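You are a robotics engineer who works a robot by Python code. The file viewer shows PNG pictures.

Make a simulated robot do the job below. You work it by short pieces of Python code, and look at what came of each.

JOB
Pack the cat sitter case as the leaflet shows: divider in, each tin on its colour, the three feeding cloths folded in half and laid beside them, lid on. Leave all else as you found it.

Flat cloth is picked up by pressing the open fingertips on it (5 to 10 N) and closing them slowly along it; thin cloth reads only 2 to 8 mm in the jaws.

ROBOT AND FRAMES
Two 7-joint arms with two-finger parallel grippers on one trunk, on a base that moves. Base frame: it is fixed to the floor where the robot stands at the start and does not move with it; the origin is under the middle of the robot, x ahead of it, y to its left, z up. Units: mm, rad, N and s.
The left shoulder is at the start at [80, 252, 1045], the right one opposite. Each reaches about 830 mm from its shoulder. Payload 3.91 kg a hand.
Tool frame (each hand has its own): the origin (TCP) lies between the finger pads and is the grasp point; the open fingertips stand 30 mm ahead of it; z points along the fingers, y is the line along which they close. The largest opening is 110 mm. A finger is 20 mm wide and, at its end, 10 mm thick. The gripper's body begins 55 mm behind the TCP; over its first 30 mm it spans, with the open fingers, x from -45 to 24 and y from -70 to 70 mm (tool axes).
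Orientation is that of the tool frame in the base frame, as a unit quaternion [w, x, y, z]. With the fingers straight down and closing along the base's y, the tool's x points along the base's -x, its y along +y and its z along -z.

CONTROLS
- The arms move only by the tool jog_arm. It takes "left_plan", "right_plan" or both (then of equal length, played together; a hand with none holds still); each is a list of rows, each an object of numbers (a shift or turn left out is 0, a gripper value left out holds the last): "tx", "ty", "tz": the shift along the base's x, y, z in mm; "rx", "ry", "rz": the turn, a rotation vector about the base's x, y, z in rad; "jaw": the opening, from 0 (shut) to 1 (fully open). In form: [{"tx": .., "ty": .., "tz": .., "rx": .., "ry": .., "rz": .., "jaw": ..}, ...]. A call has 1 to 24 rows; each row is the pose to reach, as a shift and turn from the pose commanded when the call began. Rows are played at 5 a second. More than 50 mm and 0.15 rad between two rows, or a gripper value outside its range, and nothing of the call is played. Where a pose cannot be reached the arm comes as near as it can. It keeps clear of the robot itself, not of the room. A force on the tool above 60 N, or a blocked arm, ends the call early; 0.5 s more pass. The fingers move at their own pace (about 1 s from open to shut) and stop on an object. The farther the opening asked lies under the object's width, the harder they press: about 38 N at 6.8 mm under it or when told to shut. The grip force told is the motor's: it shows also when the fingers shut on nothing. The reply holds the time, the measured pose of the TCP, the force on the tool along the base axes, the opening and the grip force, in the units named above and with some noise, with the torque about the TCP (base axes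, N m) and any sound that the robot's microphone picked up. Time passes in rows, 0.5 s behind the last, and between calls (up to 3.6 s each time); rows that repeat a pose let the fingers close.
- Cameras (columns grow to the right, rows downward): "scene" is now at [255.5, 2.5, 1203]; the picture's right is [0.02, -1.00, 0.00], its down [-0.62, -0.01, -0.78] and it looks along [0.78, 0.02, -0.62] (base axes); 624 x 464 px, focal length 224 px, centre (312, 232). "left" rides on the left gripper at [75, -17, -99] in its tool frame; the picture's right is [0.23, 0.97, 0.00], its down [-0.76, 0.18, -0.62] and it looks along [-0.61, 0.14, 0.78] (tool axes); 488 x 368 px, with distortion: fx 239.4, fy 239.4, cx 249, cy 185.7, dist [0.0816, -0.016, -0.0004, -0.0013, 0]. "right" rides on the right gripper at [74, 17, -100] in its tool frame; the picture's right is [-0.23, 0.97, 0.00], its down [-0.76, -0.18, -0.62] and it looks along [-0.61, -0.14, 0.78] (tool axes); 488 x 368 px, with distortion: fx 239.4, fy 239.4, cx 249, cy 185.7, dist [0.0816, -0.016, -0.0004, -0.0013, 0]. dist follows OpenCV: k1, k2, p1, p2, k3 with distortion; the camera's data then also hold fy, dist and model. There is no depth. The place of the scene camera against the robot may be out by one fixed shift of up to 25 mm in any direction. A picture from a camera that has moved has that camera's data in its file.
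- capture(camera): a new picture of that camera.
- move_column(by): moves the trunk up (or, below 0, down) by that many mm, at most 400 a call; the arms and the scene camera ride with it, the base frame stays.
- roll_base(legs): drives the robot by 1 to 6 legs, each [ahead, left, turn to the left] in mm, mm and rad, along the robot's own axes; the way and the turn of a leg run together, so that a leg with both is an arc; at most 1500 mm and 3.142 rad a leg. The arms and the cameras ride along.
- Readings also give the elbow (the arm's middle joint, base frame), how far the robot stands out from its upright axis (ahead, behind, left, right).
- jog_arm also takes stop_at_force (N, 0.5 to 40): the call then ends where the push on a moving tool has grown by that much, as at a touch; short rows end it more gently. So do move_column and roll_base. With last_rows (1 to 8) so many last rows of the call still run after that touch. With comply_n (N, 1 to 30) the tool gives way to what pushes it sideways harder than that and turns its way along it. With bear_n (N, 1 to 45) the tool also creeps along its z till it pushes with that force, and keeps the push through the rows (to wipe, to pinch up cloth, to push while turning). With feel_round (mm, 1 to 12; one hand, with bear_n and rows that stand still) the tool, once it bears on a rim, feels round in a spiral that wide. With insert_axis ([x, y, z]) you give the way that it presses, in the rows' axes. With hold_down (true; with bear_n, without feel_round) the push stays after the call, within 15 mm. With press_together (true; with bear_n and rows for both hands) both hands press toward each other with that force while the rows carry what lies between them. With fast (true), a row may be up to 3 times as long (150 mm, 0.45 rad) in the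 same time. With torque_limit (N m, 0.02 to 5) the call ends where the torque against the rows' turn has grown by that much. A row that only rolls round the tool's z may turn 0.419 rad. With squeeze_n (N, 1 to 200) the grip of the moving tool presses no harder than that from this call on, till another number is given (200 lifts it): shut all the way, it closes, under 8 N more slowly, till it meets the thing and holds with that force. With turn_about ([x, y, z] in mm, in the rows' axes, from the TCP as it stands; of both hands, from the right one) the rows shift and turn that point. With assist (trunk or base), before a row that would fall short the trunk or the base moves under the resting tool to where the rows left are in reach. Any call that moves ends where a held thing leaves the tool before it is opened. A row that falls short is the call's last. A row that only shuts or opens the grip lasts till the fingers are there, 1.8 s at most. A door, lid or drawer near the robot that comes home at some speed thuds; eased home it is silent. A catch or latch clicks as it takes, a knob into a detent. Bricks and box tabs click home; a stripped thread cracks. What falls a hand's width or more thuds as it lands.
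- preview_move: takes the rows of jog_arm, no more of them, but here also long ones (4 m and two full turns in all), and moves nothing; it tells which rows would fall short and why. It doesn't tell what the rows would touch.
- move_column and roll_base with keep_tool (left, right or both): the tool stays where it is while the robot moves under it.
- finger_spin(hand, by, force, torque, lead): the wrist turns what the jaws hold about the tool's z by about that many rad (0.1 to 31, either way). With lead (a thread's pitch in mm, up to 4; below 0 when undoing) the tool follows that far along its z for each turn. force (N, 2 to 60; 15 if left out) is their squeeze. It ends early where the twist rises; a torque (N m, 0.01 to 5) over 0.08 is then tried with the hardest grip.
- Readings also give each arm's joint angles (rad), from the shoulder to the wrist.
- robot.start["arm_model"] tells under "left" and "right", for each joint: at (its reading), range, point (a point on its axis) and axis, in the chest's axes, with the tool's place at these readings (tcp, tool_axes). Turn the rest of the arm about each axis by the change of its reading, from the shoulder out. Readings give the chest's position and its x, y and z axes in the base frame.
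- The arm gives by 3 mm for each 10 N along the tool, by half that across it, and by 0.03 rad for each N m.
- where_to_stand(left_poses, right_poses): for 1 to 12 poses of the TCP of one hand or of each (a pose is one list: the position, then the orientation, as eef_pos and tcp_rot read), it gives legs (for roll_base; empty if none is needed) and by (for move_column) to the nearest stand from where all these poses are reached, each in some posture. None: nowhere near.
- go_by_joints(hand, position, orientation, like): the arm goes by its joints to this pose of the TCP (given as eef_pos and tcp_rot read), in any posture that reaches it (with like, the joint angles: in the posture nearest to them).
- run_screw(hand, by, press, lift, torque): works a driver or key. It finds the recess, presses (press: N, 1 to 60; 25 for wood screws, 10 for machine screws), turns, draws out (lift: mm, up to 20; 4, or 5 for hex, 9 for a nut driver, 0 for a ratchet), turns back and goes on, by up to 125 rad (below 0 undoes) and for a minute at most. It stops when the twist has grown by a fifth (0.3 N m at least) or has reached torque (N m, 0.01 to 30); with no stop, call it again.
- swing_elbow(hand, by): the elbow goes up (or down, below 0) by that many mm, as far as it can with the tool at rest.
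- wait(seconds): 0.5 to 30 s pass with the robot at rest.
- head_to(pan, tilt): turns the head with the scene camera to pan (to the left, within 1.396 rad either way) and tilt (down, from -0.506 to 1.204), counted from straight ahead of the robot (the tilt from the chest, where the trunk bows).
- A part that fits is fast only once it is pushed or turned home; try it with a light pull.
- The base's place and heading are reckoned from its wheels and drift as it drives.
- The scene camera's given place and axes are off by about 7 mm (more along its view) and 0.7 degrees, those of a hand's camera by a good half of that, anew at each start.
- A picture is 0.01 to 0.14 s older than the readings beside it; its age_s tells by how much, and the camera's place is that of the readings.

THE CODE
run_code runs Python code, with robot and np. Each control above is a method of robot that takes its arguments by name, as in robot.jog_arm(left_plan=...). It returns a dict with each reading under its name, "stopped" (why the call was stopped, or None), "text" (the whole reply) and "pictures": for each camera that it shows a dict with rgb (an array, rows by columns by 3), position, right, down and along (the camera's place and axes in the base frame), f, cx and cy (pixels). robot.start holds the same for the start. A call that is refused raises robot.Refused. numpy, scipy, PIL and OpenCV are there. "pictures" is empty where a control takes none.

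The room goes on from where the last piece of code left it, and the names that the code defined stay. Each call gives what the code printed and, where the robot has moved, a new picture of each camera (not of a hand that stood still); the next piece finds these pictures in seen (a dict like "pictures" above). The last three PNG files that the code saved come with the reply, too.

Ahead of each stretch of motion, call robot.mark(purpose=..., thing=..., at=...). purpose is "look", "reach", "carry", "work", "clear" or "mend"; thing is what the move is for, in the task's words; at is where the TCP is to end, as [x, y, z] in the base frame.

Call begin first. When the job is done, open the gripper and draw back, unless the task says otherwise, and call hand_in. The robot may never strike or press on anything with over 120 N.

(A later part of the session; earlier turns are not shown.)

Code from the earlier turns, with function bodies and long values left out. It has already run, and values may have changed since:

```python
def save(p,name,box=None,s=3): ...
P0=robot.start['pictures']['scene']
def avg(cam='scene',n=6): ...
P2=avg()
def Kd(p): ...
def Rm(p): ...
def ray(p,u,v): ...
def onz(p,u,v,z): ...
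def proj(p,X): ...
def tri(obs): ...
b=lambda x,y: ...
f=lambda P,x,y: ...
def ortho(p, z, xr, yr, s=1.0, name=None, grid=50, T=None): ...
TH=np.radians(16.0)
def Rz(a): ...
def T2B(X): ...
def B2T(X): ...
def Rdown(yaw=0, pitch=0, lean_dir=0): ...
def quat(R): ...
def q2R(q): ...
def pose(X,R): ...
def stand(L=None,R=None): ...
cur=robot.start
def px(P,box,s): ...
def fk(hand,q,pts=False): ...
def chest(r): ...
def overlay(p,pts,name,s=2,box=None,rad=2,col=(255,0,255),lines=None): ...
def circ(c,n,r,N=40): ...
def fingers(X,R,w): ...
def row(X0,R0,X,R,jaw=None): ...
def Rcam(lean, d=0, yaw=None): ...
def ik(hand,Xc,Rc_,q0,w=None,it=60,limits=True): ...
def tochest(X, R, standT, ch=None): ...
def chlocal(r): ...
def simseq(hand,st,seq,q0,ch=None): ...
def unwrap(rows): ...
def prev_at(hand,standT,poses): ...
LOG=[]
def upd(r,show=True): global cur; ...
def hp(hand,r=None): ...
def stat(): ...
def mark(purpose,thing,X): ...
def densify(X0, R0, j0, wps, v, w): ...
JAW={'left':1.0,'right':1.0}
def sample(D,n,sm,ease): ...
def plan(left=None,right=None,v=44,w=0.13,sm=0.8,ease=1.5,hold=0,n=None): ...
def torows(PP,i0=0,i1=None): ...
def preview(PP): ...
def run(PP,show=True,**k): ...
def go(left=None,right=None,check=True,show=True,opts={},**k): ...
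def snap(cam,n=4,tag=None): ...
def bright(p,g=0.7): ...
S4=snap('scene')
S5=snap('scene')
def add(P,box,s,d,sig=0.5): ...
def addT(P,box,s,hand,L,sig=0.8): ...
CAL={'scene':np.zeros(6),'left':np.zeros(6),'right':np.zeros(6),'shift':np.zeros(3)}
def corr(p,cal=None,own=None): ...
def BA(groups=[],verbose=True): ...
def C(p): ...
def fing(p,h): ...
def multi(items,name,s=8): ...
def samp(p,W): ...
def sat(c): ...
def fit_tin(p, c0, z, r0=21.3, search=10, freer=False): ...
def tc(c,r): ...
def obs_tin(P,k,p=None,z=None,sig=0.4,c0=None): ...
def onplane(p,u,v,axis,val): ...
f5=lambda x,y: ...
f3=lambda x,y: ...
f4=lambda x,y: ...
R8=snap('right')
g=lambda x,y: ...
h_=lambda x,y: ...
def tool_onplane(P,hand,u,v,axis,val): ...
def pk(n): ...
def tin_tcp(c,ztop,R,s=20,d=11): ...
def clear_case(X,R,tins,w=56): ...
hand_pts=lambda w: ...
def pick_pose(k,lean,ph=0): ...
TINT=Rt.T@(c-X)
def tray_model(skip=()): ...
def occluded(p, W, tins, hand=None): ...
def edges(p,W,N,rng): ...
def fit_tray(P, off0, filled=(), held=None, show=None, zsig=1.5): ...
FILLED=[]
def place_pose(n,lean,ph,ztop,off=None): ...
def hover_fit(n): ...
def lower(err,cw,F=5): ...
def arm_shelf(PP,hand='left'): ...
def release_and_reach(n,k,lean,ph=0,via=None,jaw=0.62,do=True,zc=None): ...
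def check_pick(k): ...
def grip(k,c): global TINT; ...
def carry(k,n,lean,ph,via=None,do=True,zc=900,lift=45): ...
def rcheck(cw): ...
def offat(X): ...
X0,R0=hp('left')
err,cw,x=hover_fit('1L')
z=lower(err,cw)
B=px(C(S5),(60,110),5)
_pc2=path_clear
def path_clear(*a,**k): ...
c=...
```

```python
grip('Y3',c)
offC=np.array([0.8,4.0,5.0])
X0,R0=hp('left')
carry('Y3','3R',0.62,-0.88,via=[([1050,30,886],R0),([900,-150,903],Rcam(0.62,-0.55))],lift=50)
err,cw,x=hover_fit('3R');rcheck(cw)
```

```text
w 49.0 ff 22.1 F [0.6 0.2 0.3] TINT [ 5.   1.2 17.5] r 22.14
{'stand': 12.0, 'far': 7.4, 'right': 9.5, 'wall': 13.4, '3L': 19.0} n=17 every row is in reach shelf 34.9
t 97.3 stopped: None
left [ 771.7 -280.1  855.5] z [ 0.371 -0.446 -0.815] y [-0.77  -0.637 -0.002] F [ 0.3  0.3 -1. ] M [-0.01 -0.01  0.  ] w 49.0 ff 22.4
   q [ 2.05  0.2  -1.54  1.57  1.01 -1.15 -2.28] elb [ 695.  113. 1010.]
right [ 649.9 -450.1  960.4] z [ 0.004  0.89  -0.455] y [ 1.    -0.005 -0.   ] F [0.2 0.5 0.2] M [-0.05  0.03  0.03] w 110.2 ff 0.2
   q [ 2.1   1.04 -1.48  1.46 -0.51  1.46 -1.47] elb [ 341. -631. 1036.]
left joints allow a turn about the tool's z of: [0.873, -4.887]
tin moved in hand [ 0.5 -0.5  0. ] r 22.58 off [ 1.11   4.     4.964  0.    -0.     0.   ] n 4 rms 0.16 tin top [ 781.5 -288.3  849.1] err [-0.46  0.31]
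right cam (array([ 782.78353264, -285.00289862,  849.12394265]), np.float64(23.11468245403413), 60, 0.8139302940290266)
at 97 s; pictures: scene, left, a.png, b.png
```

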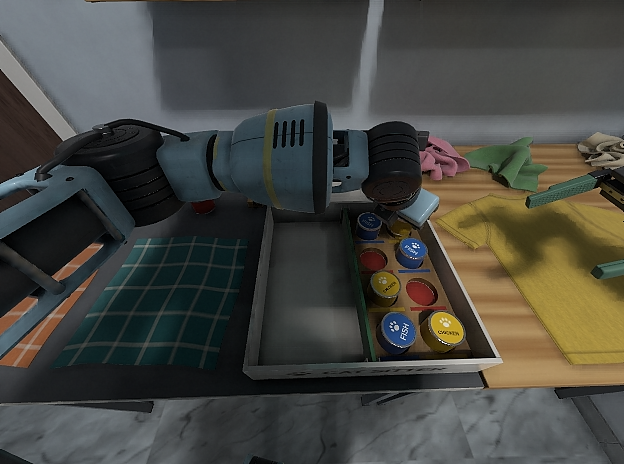

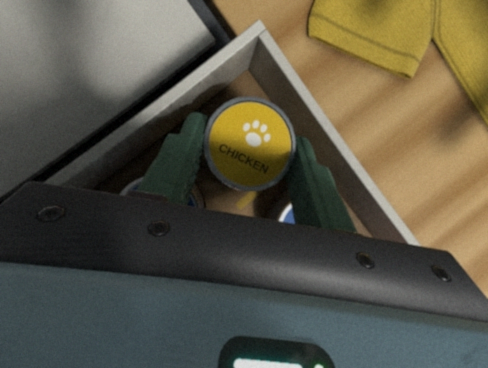

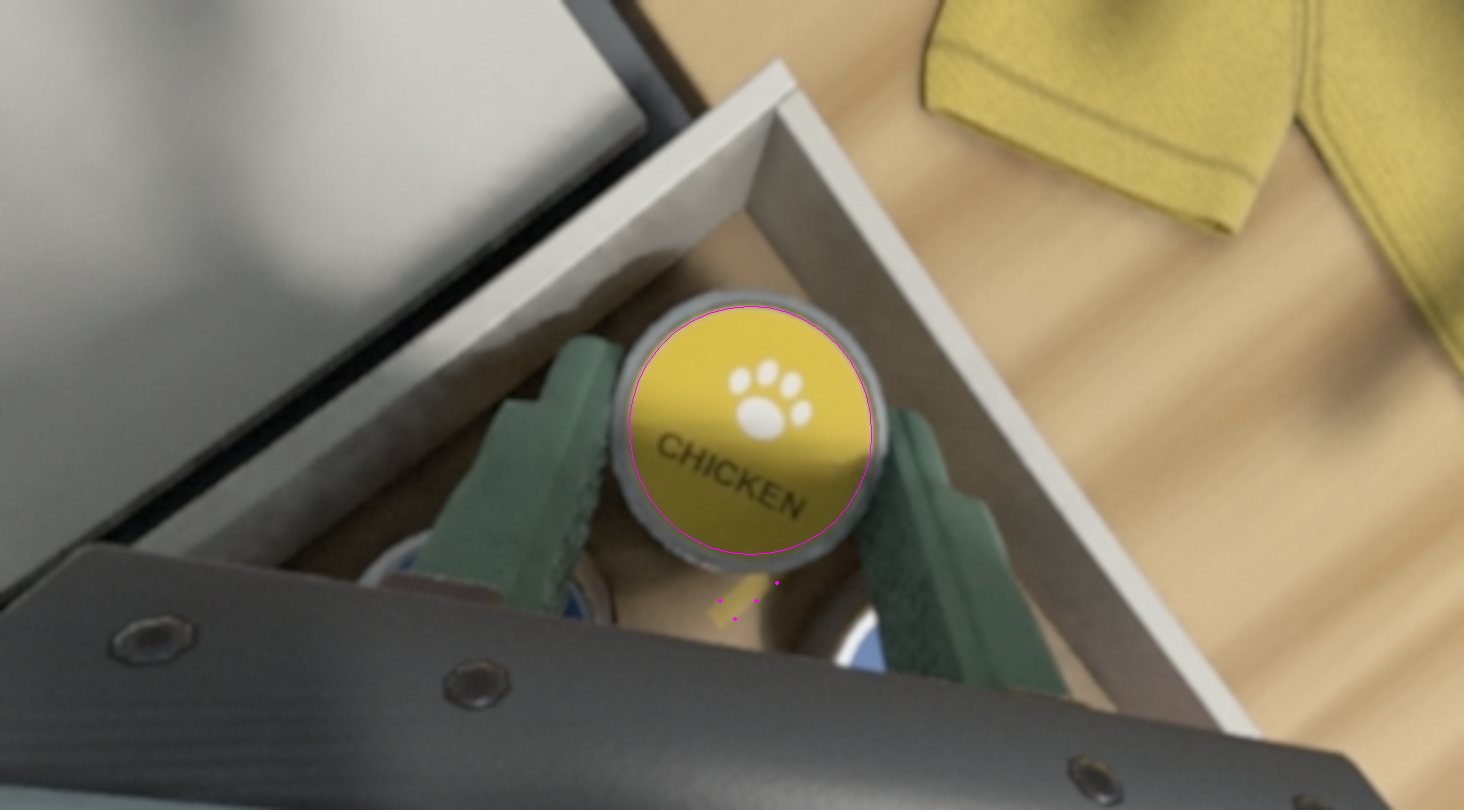

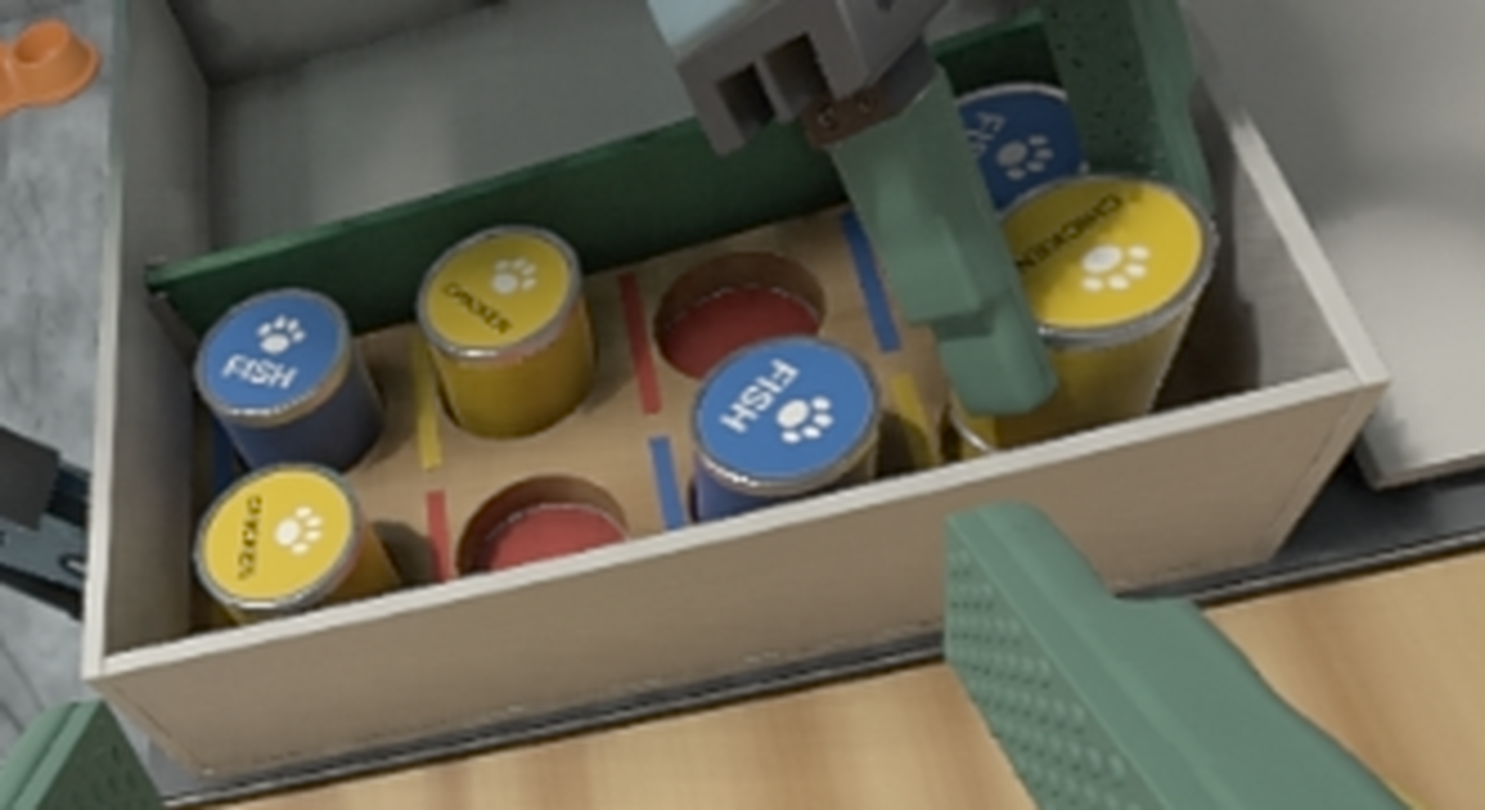

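```python
P=[q for q in LOG if q['cam']=='left'][-1];p=corr(P,CAL,np.r_[T2B(x[:3]),0,0,0])
for nm,xy,z in [('outer',(779,60),840.5),('inner',(777,109),840.5),('tray corner',(745,208),798.3),('stripe end',(714,622),798.3)]:
    print(nm,B2T(onz(p,xy[0]/3-.5,xy[1]/3-.5,z)).round(1))
B=px(C(R8),(130,0),4.5)
for nm,xy,z in [('outer',(1391,381),840.5),('inner',(1348,371),840.5)]: print('R',nm,B2T(onz(*B(*xy),z)).round(1))
```

```text
outer [ 829.7 -335.3  840.5]
inner [ 823.6 -329.9  840.5]
tray corner [ 823.5 -329.1  798.3]
stripe end [ 750.3 -258.8  798.3]
R outer [ 830.  -333.8  840.5]
R inner [ 823.8 -328.5  840.5]
at 97 s; pictures: none, as the robot has not moved
```

```python
z=lower(np.array([-0.7,-0.4]),cw)
assert z<831
c,t=release_and_reach('3R','RA',0.2,0.0,zc=893)
```

```text
stopped: None top z 826.4 xy err [0.3 0.5] F [0.5 1.  2.1]
{'2R': 2.9, 'far': 5.4, '3L': 6.3, 'right': 8.0, 'RA': 8.3} n=16 every row is in reach shelf 67.3
t 103.0 stopped: None
left [883.4 165.6 831.4] z [ 0.193  0.001 -0.981] y [ 0.003 -1.    -0.001] F [0.3 0.4 0.3] M [-0.05  0.04  0.  ] w 67.0 ff 0.1
   q [ 2.05  1.05 -1.5   1.64  1.37 -1.43 -2.26] elb [ 625.  379. 1026.]
right [ 649.8 -450.   960.5] z [ 0.004  0.89  -0.455] y [ 1.    -0.005 -0.   ] F [ 0.2  0.2 -0.1] M [0.   0.01 0.01] w 110.2 ff 0.1
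   q [ 2.1   1.04 -1.48  1.46 -0.51  1.46 -1.47] elb [ 341. -631. 1036.]
left joints allow a turn about the tool's z of: [0.698, -5.236]
tin at [886.9 164.9 816. ] r 21.83 72 rms 0.15 grip point in tool (want 0,1.3,22) [-0.8  0.7 22.6]
at 103 s; pictures: scene, left
```

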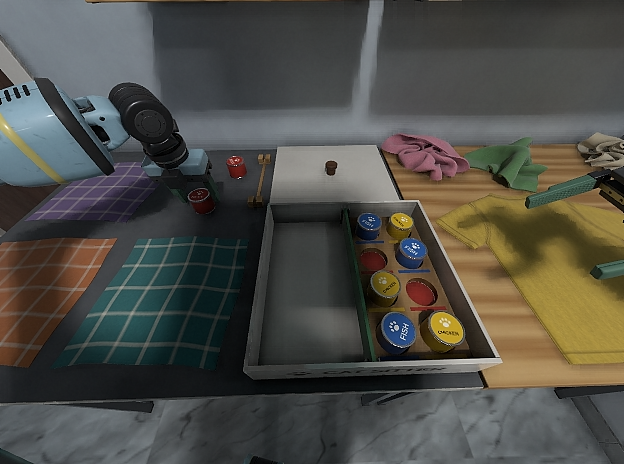

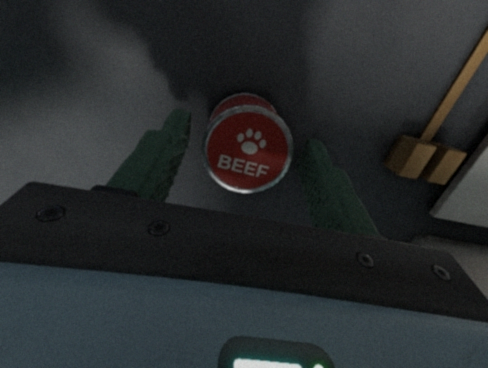

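```python
grip('RA',c)
offC=np.array([1.4,4.3,4.3])
carry('RA','1R',0.2,-1.0)
err,cw,x=hover_fit('1R');rcheck(cw)
```

```text
w 49.0 ff 22.2 F [0.2 0.6 0.3] TINT [ 0.5  1.1 15.7] r 21.83
{'right': 10.9, '2R': 15.1, '0R': 16.6, 'left': 16.6, 'far': 16.6} n=18 every row is in reach shelf 60.3
t 108.4 stopped: None
left [ 635.  -288.7  860.2] z [ 0.108 -0.169 -0.98 ] y [-0.838 -0.545  0.002] F [ 0.1  0.3 -0.7] M [-0.03  0.01  0.  ] w 49.0 ff 21.9
   q [ 2.13 -0.01 -1.54  1.59  1.39 -1.48 -2.26] elb [ 678.   46. 1037.]
right [ 649.9 -449.9  961. ] z [ 0.004  0.89  -0.455] y [ 1.    -0.005 -0.   ] F [-0.   0.2  0.1] M [-0.02  0.01 -0.01] w 110.2 ff 0.1
   q [ 2.1   1.04 -1.48  1.46 -0.51  1.46 -1.47] elb [ 341. -631. 1037.]
left joints allow a turn about the tool's z of: [0.698, -5.411]
tin moved in hand [ 0. -0.  0.] r 21.98 off [ 0.965  3.889  3.882 -0.001  0.001  0.002] n 87 rms 0.28 tin top [ 637.  -288.6  848.8] err [0.96 0.58]
right cam (array([ 637.15042273, -287.04812027,  848.76067063]), np.float64(22.044504639888807), 70, 0.47023708573969425)
at 108 s; pictures: scene, left, a.png, b.png
```

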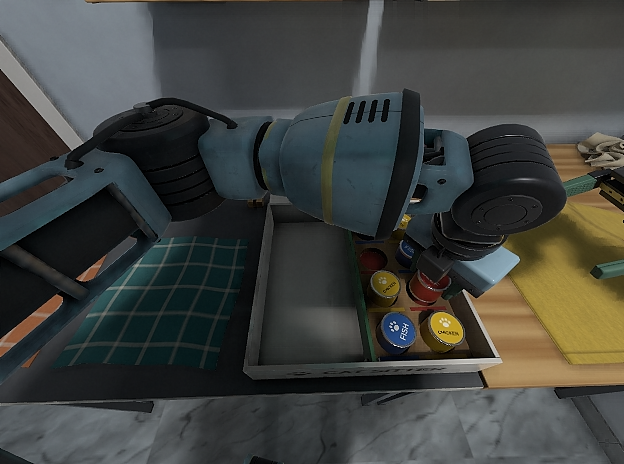

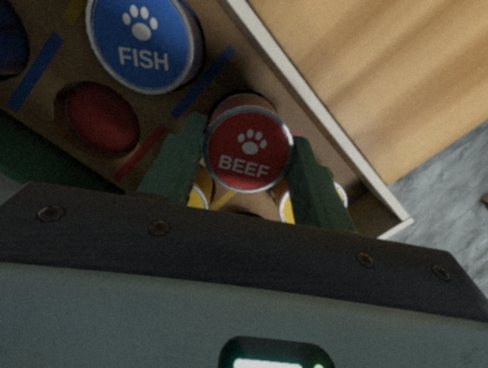

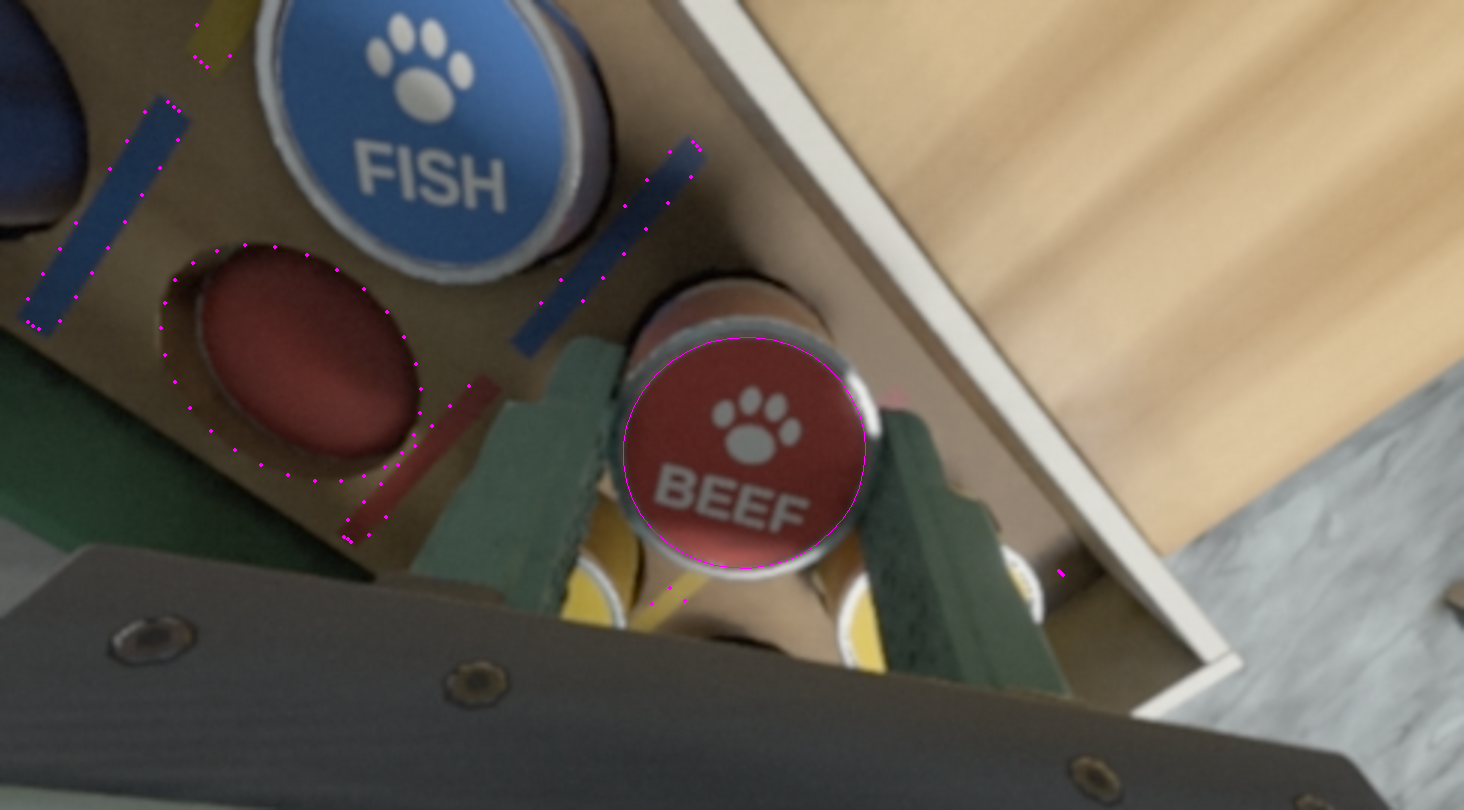

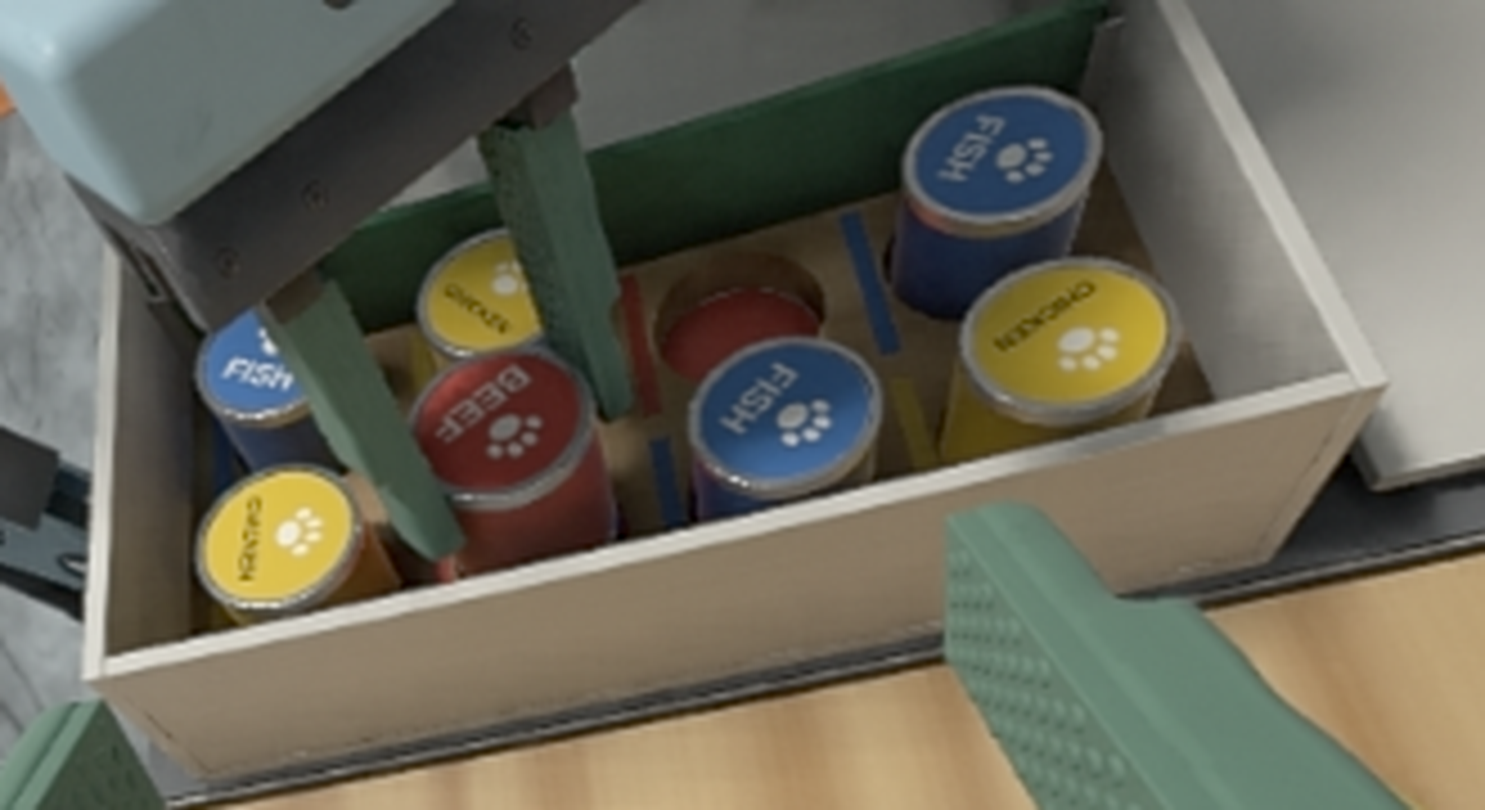

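```python
z=lower(np.array([0.9,0.3]),cw)
assert z<831
c,t=release_and_reach('1R','RB',0.42,0.0,via=[([850,-30,890],Rcam(0.42,-0.35),0.62)],zc=893)
```

```text
stopped: stopped in row 6 (left hand): the force on the tool changed by as much as was asked; the commanded pose now lies on the row's line, as far along as the tool got top z 826.6 xy err [ 0.5 -0.6] F [0.5 0.1 0.9]
{'RB': 7.9, '2R': 8.3, 'stand': 14.5, 'right': 8.9, '0R': 12.2} n=18 every row is in reach shelf 25.0
t 115.1 stopped: None
left [1023.3  110.1  829.3] z [ 0.408  0.005 -0.913] y [-0.003 -1.    -0.007] F [0.2 0.4 0.4] M [-0.03  0.03  0.  ] w 67.0 ff 0.0
   q [ 2.04  0.68 -1.48  1.06  1.22 -1.21 -2.44] elb [ 683.  271. 1015.]
right [ 649.9 -450.   960.4] z [ 0.004  0.89  -0.455] y [ 1.    -0.005 -0.   ] F [ 0.3  0.  -0.1] M [0.01 0.03 0.04] w 110.2 ff 0.0
   q [ 2.1   1.04 -1.48  1.46 -0.51  1.46 -1.47] elb [ 341. -632. 1036.]
left joints allow a turn about the tool's z of: [0.524, -5.585]
tin at [1034.9  107.9  816.1] r 21.83 72 rms 0.15 grip point in tool (want 0,1.3,22) [ 2.3  2.3 23.2]
at 115 s; pictures: scene, left
```

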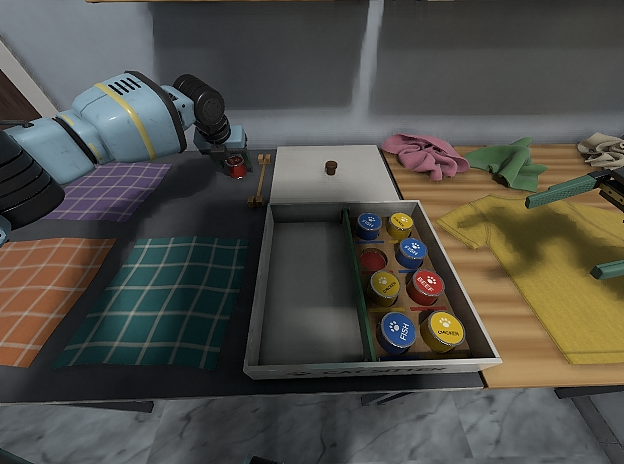

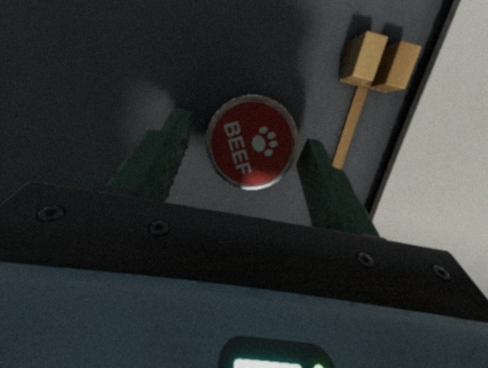

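```python
grip('RB',c)
offC=np.array([1.2,3.6,5.0])
for ph in (-0.9,-1.0,-1.1,-1.3,-1.4,-1.5):
    R=Rcam(0.42,ph);X=np.r_[pk('2L'),827]-(Rz(-TH)@R)@(TINT-[0,1.2,0]);print(ph,clear_case(X,R,FILLED),end='; ')
X0,R0=hp('left')
carry('RB','2L',0.42,-1.0,via=[([950,50,885],R0),([860,-50,908],Rcam(0.42,-0.4))],lift=25)
err,cw,x=hover_fit('2L');rcheck(cw)
```

```text
w 48.6 ff 22.7 F [0.3 0.2 0.5] TINT [ 5.1  1.  16.8] r 21.85
-0.9 (np.float64(2.8), 'div'); -1.0 (np.float64(4.1), '1L'); -1.1 (np.float64(3.6), '1L'); -1.3 (np.float64(4.0), '1L'); -1.4 (np.float64(5.4), '1L'); -1.5 (np.float64(7.9), '1L'); {'stand': 20.3, 'div': 15.0, '1L': 15.0, 'far': 15.3, '3L': 17.1} n=16 every row is in reach shelf 37.6
t 120.1 stopped: None
left [ 702.4 -212.   857.9] z [ 0.219 -0.341 -0.914] y [-0.842 -0.54  -0.   ] F [ 0.1  0.2 -0.9] M [-0.01 -0.01  0.01] w 48.6 ff 22.3
   q [ 2.09  0.34 -1.53  1.86  1.22 -1.32 -2.31] elb [ 700.  159. 1023.]
right [ 649.9 -450.1  960.4] z [ 0.004  0.89  -0.455] y [ 1.    -0.005 -0.   ] F [0.3 0.  0.2] M [-0.01  0.03  0.04] w 110.2 ff 0.1
   q [ 2.1   1.04 -1.48  1.46 -0.51  1.46 -1.47] elb [ 341. -632. 1036.]
left joints allow a turn about the tool's z of: [0.698, -5.76]
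tin moved in hand [ 0.7 -0.5  0. ] r 22.03 off [ 1.511  3.693  5.418 -0.     0.001  0.004] n 40 rms 0.12 tin top [ 709.9 -219.   850.1] err [-0.39  0.41]
right cam (array([ 710.67047589, -217.3993435 ,  850.05458425]), np.float64(22.129284415741406), 71, 0.6971697011400088)
at 120 s; pictures: scene, left, a.png, b.png
```

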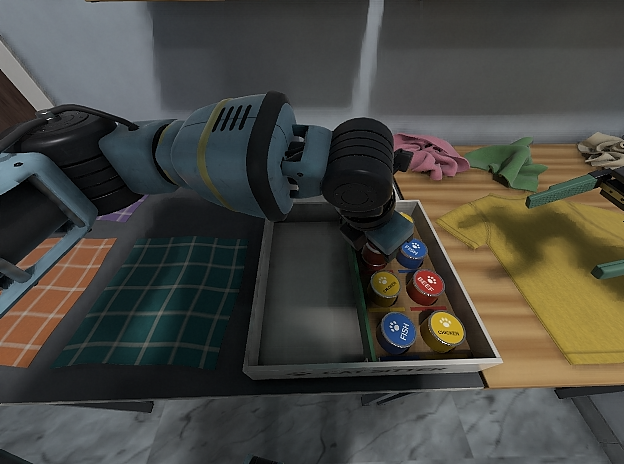

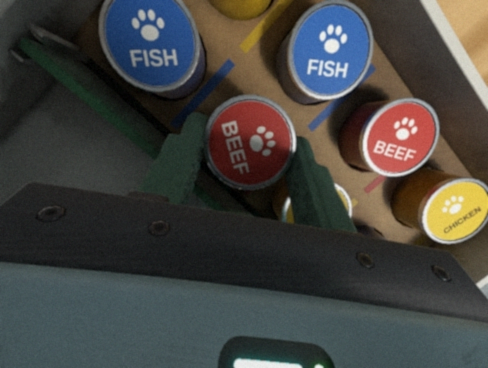

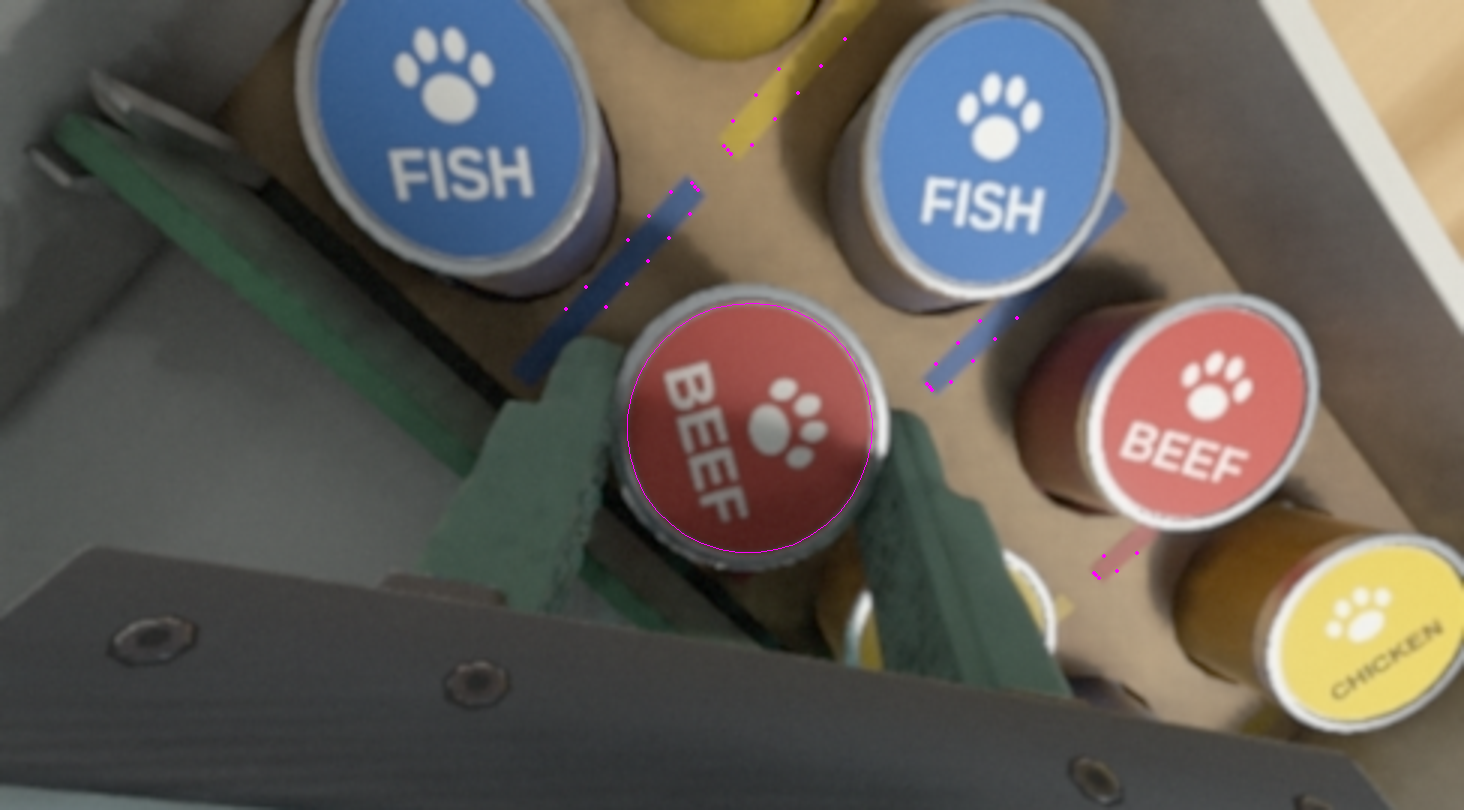

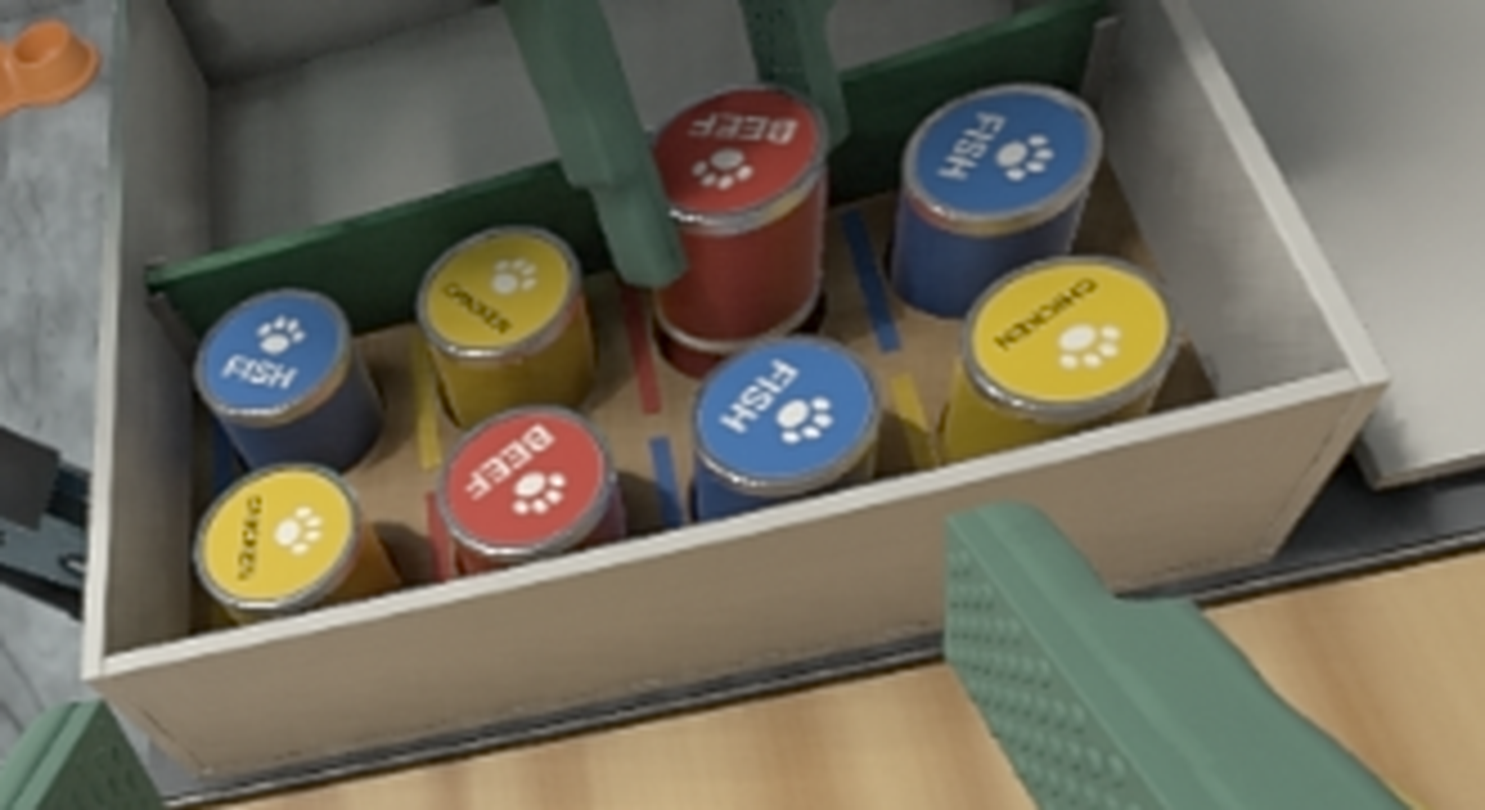

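```python
z=lower(np.array([-0.5,0.3]),cw)
assert z<831
FILLED.append('2L')
ortho(bright(C(S4)),779,(480,1180),(-20,640),1.7,'a.png',T=T2B)
ortho(bright(C(S5)),779,(480,1180),(-20,640),1.7,'b.png',T=T2B)
```

```text
stopped: stopped in row 6 (left hand): the force on the tool changed by as much as was asked; the commanded pose now lies on the row's line, as far along as the tool got top z 827.8 xy err [0.4 0.5] F [0.2 0.7 0.6]
at 122 s; pictures: scene, left, a.png, b.png
```

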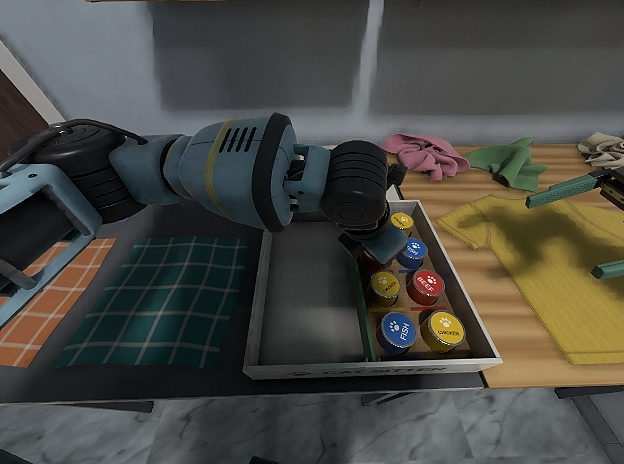

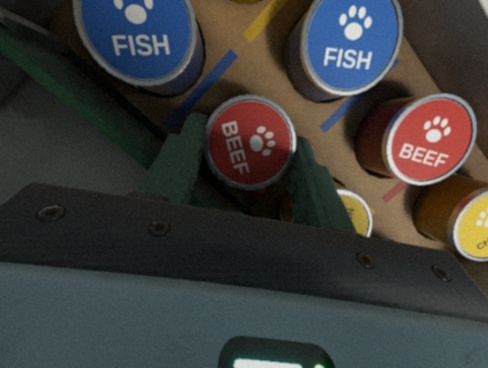

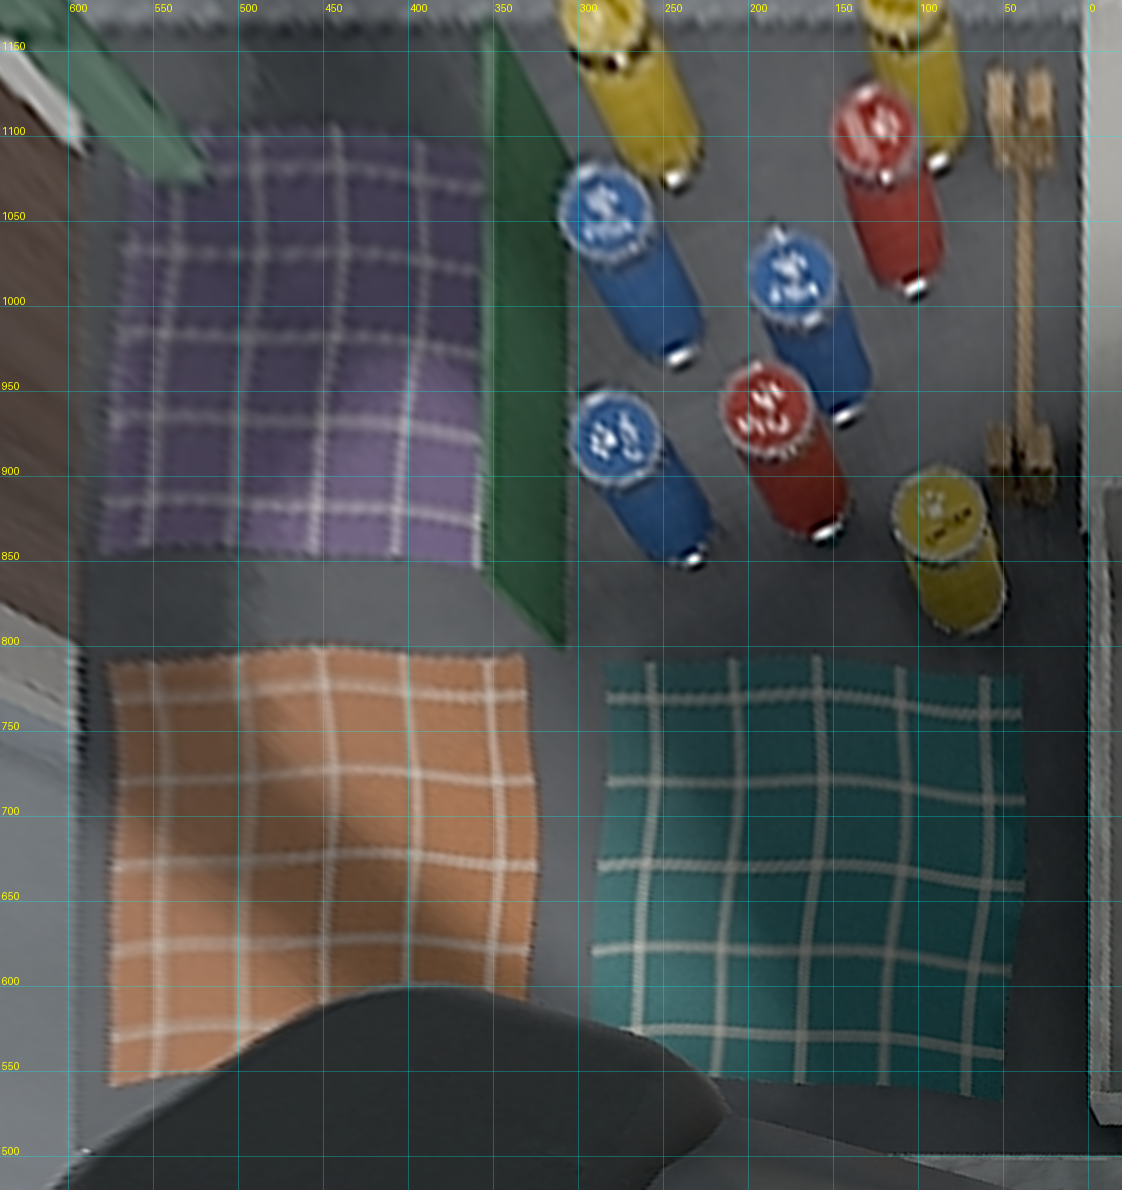

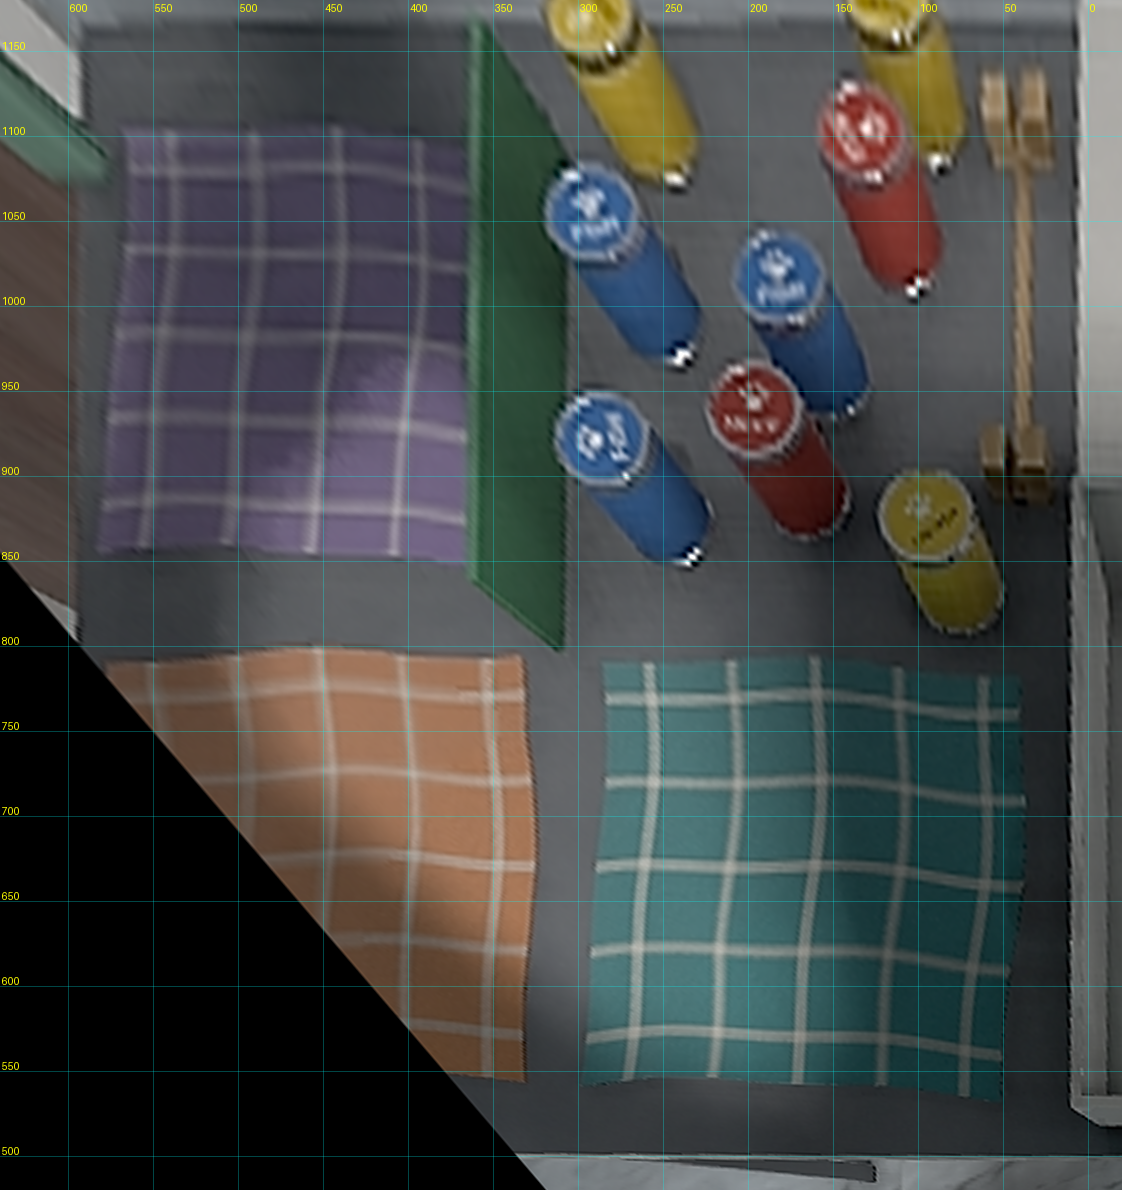

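```python
def prev2(standT,seq):
    x,y,h=cur['robot x, y, heading']
    S=T2B([standT[0],standT[1],0]); dR=Rz(h-(standT[2]+TH));kw={}
    for i,hand in enumerate(('left','right')):
        X0=np.array(cur[hand+'_eef_pos']);R0=q2R(cur[hand+'_tcp_rot'])
        kw[hand+'_plan']=unwrap([row(X0,R0,dR@(T2B(s[i][0])-S)+np.array([x,y,0]),dR@s[i][1]) for s in seq])
    try: return robot.preview_move(**kw)['text']
    except robot.Refused as e: return 'REF '+str(e)
RL=Rcam(0);RR=Rdown(0)
def two(a,b,z,sep=188,RLx=None,RRx=None): return (([a+sep/2,b,z-4.4],RL if RLx is None else RLx),([a-sep/2,b,z+6],RR if RRx is None else RRx))
for st in [(235,0,0),(235,40,0),(260,20,0),(220,20,0),(235,20,-0.1)]:
    pre=[(([720,120,930],RL),([620,-330,950],Rcam(0.3,np.pi/2)))]
    print(st,prev2(st,pre+[two(668,20,900),two(668,165,880),two(668,165,809),two(668,165,990),two(673,-20,990),two(673,-20,910),two(673,-150,820)]))
def st2(seq): return stand([pose(*s[0]) for s in seq],[pose(*s[1]) for s in seq])
print('orange',st2([two(675,449,809),two(675,449,960)]))
print('purple',st2([two(981,449,809),two(981,449,960)]))
print('teal',st2([two(668,165,809),two(668,165,990),two(673,-150,820)]))
```

```text
(235, 0, 0) left hand would fall short: row 8 (row 8: the arm would meet the robot's body; short by 16.0 mm and 0.0 rad; no clear posture reaches the last pose from here; it does with the base 100.0 mm ahead and 0.0 to the left; it does with the tool turned by [0.0, -0.262, 0.0] rad about the base axes; with assist the robot looks for a place from which the rows are in reach)
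right hand would fall short: row 5 (row 5: the arm would meet the robot's body; short by 113.0 mm and 0.0 rad; another posture of the arm reaches the last pose; with assist the robot looks for a place from which the rows are in reach)
(235, 40, 0) left hand would fall short: row 8 (row 8: the arm would meet the robot's body; short by 67.0 mm and 0.0 rad; no clear posture reaches the last pose from here; it does with the base 0.0 mm ahead and -100.0 to the left; it does with the tool turned by [-0.192, -0.192, 0.0] rad about the base axes; with assist the robot looks for a place from which the rows are in reach)
(260, 20, 0) left hand would fall short: row 8 (row 8: the arm would meet the robot's body; short by 27.0 mm and 0.0 rad; no clear posture reaches the last pose from here; it does with the base 100.0 mm ahead and 0.0 to the left; it does with the tool turned by [-0.192, -0.192, 0.0] rad about the base axes; with assist the robot looks for a place from which the rows are in reach)
right hand would fall short: row 5, 6 (row 5: the arm would meet the robot's body; short by 57.0 mm and 0.0 rad; another posture of the arm reaches the last pose; with assist the robot looks for a place from which the rows are in reach)
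(220, 20, 0) left hand would fall short: row 8 (row 8: the arm would meet the robot's body; short by 50.0 mm and 0.0 rad; no clear posture reaches the last pose from here; it does with the base 100.0 mm ahead and 0.0 to the left; it does with the tool turned by [-0.192, -0.192, 0.0] rad about the base axes; with assist the robot looks for a place from which the rows are in reach)
right hand would fall short: row 5 (row 5: the arm would meet the robot's body; short by 23.0 mm and 0.0 rad; another posture of the arm reaches the last pose; with assist the robot looks for a place from which the rows are in reach)
(235, 20, -0.1) right hand would fall short: row 3, 4, 5 (row 3: the arm would meet the robot's body; short by 35.0 mm and 0.0 rad; another posture of the arm reaches the last pose; with assist the robot looks for a place from which the rows are in reach)
orange (array([253., 329.]), np.float64(-0.02), 0.0)
purple (array([777., 804.]), np.float64(-0.8), 0.0)
teal legs: None
by: None
at 122 s; pictures: scene
```

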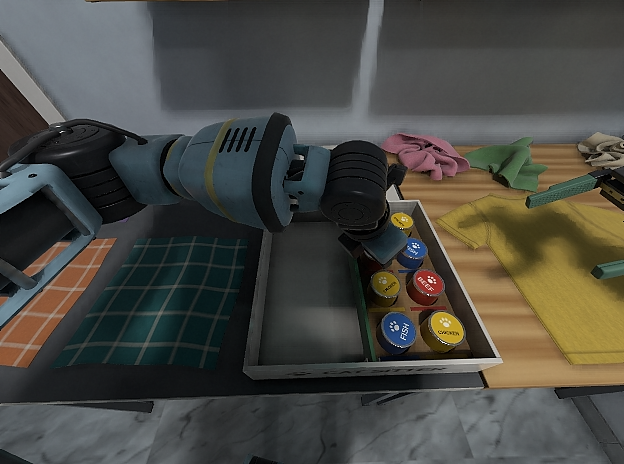

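```python
print('a-line, pinch only',st2([two(981,449,809)]))
print('a-line sep150',st2([two(981,449,809,150)]))
for l in (0.15,0.3):
    print('a-line lean',l,st2([two(981-30*l,449,809,180,Rcam(l),Rdown(0,l))]), st2([two(981-30*l,449,809,180,Rcam(l),Rcam(l))]))
def twob(a,b,z,sep=188): return (([a,b+sep/2,z-4.4],Rdown(-np.pi/2)),([a,b-sep/2,z+6],Rdown(np.pi/2)))
print('b-line',st2([twob(981,449,809)]),st2([twob(981,449,809),twob(950,449,940)]))
for a in (950,1000,1050,1080):
    for b_ in (200,300,450):
        print(a,b_,stand([pose([a,b_+150,810],Rdown())],[pose([a,b_-150,810],Rdown())]))
```

```text
a-line, pinch only (array([777., 804.]), np.float64(-0.8), 0.0)
a-line sep150 (array([777., 804.]), np.float64(-0.8), 0.0)
a-line lean 0.15 (array([777., 804.]), np.float64(-0.8), 100.0) (array([777., 804.]), np.float64(-0.8), 100.0)
a-line lean 0.3 (array([469., 268.]), np.float64(0.25), 100.0) (array([469., 268.]), np.float64(0.25), 100.0)
b-line (array([777., 804.]), np.float64(-0.54), 0.0) (array([777., 804.]), np.float64(-0.54), 0.0)
950 200 (array([376., 216.]), np.float64(-0.02), 0.0)
950 300 (array([397., 288.]), np.float64(-0.02), 0.0)
950 450 (array([397., 288.]), np.float64(0.25), 0.0)
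1000 200 (array([448., 196.]), np.float64(-0.02), 0.0)
1000 300 (array([469., 268.]), np.float64(-0.02), 100.0)
1000 450 (array([777., 804.]), np.float64(-0.28), 0.0)
1050 200 (array([448., 196.]), np.float64(-0.02), 0.0)
1050 300 (array([448., 196.]), np.float64(-0.02), 0.0)
1050 450 (array([777., 804.]), np.float64(-0.28), 0.0)
1080 200 (array([448., 196.]), np.float64(-0.02), 0.0)
1080 300 (array([829., 711.]), np.float64(-0.54), 100.0)
1080 450 (array([777., 804.]), np.float64(-0.28), 0.0)
at 122 s; pictures: scene
```

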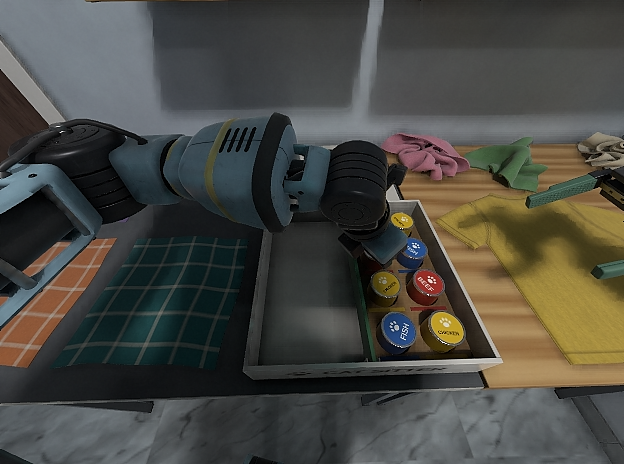

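```python
P2['cam']='scene';P2['r']=dict(P0['r'])
for nm,P_,xy,s in [('left leg',corr(P2),(613,793),2.5),('right leg',corr(P2),(1043,1038),2.5),('wood leg',corr(P2),(1083,1062),2.5),('left leg S5',C(S5),(380,1030),2.5),('right leg S5',C(S5),(906,1010),2.5)]:
    print(nm,B2T(onz(P_,xy[0]/s-.5,xy[1]/s-.5,0)).round())
for z in (150,250,350): print('base bit',z,(onz(C(S5),262,458,z)-[227,11,0]).round())
pre=lambda st:[(([st[0]+490,st[1]+100,930],RL),([st[0]+380,st[1]-330,950],Rcam(0.3,np.pi/2))),two(668,st[1],920,240)]
for st in [(220,120,-0.28),(220,80,-0.28),(240,60,-0.15),(240,40,0)]:
    print('teal',st,prev2(st,pre(st)+[two(668,165,880),two(668,165,809),two(668,165,900),two(668,165,975)])[:330])
for st in [(220,-50,-0.28),(220,-20,-0.28),(220,20,-0.28),(240,-40,-0.15),(240,-60,0)]:
    print('case',st,prev2(st,pre(st)+[two(673,30,975),two(673,-30,975),two(673,-30,910),two(673,-150,820),two(673,-150,900)])[:330])
```

```text
left leg [531. 568.   0.]
right leg [ 522. -316.    0.]
wood leg [ 519. -378.    0.]
left leg S5 [528. 560.   0.]
right leg S5 [ 527. -298.    0.]
base bit 150 [129. 166. 150.]
base bit 250 [140. 153. 250.]
base bit 350 [152. 139. 350.]
teal (220, 120, -0.28) right hand would fall short: row 6 (row 6: the arm would meet the robot's body; short by 23.0 mm and 0.0 rad; another posture of the arm reaches the last pose; with assist the robot looks for a place from which the rows are in reach)
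teal (220, 80, -0.28) right hand would fall short: row 3, 4, 5, 6 (row 3: the arm would meet the robot's body; short by 24.0 mm and 0.0 rad; the last pose is in reach with the trunk moved by 150.0 mm; with assist the robot looks for a place from which the rows are in reach)
teal (240, 60, -0.15) right hand would fall short: row 6 (row 6: the arm would meet the robot's body; short by 75.0 mm and 0.0 rad; the last pose is in reach with the trunk moved by 50.0 mm; with assist the robot looks for a place from which the rows are in reach)
teal (240, 40, 0) every row is in reach
case (220, -50, -0.28) right hand would fall short: row 3 (row 3: the arm would meet the robot's body; short by 51.0 mm and 0.0 rad; the last pose is in reach with the trunk moved by -50.0 mm; with assist the robot looks for a place from which the rows are in reach)
case (220, -20, -0.28) every row is in reach
case (220, 20, -0.28) every row is in reach
case (240, -40, -0.15) every row is in reach
case (240, -60, 0) every row is in reach
at 122 s; pictures: scene
```

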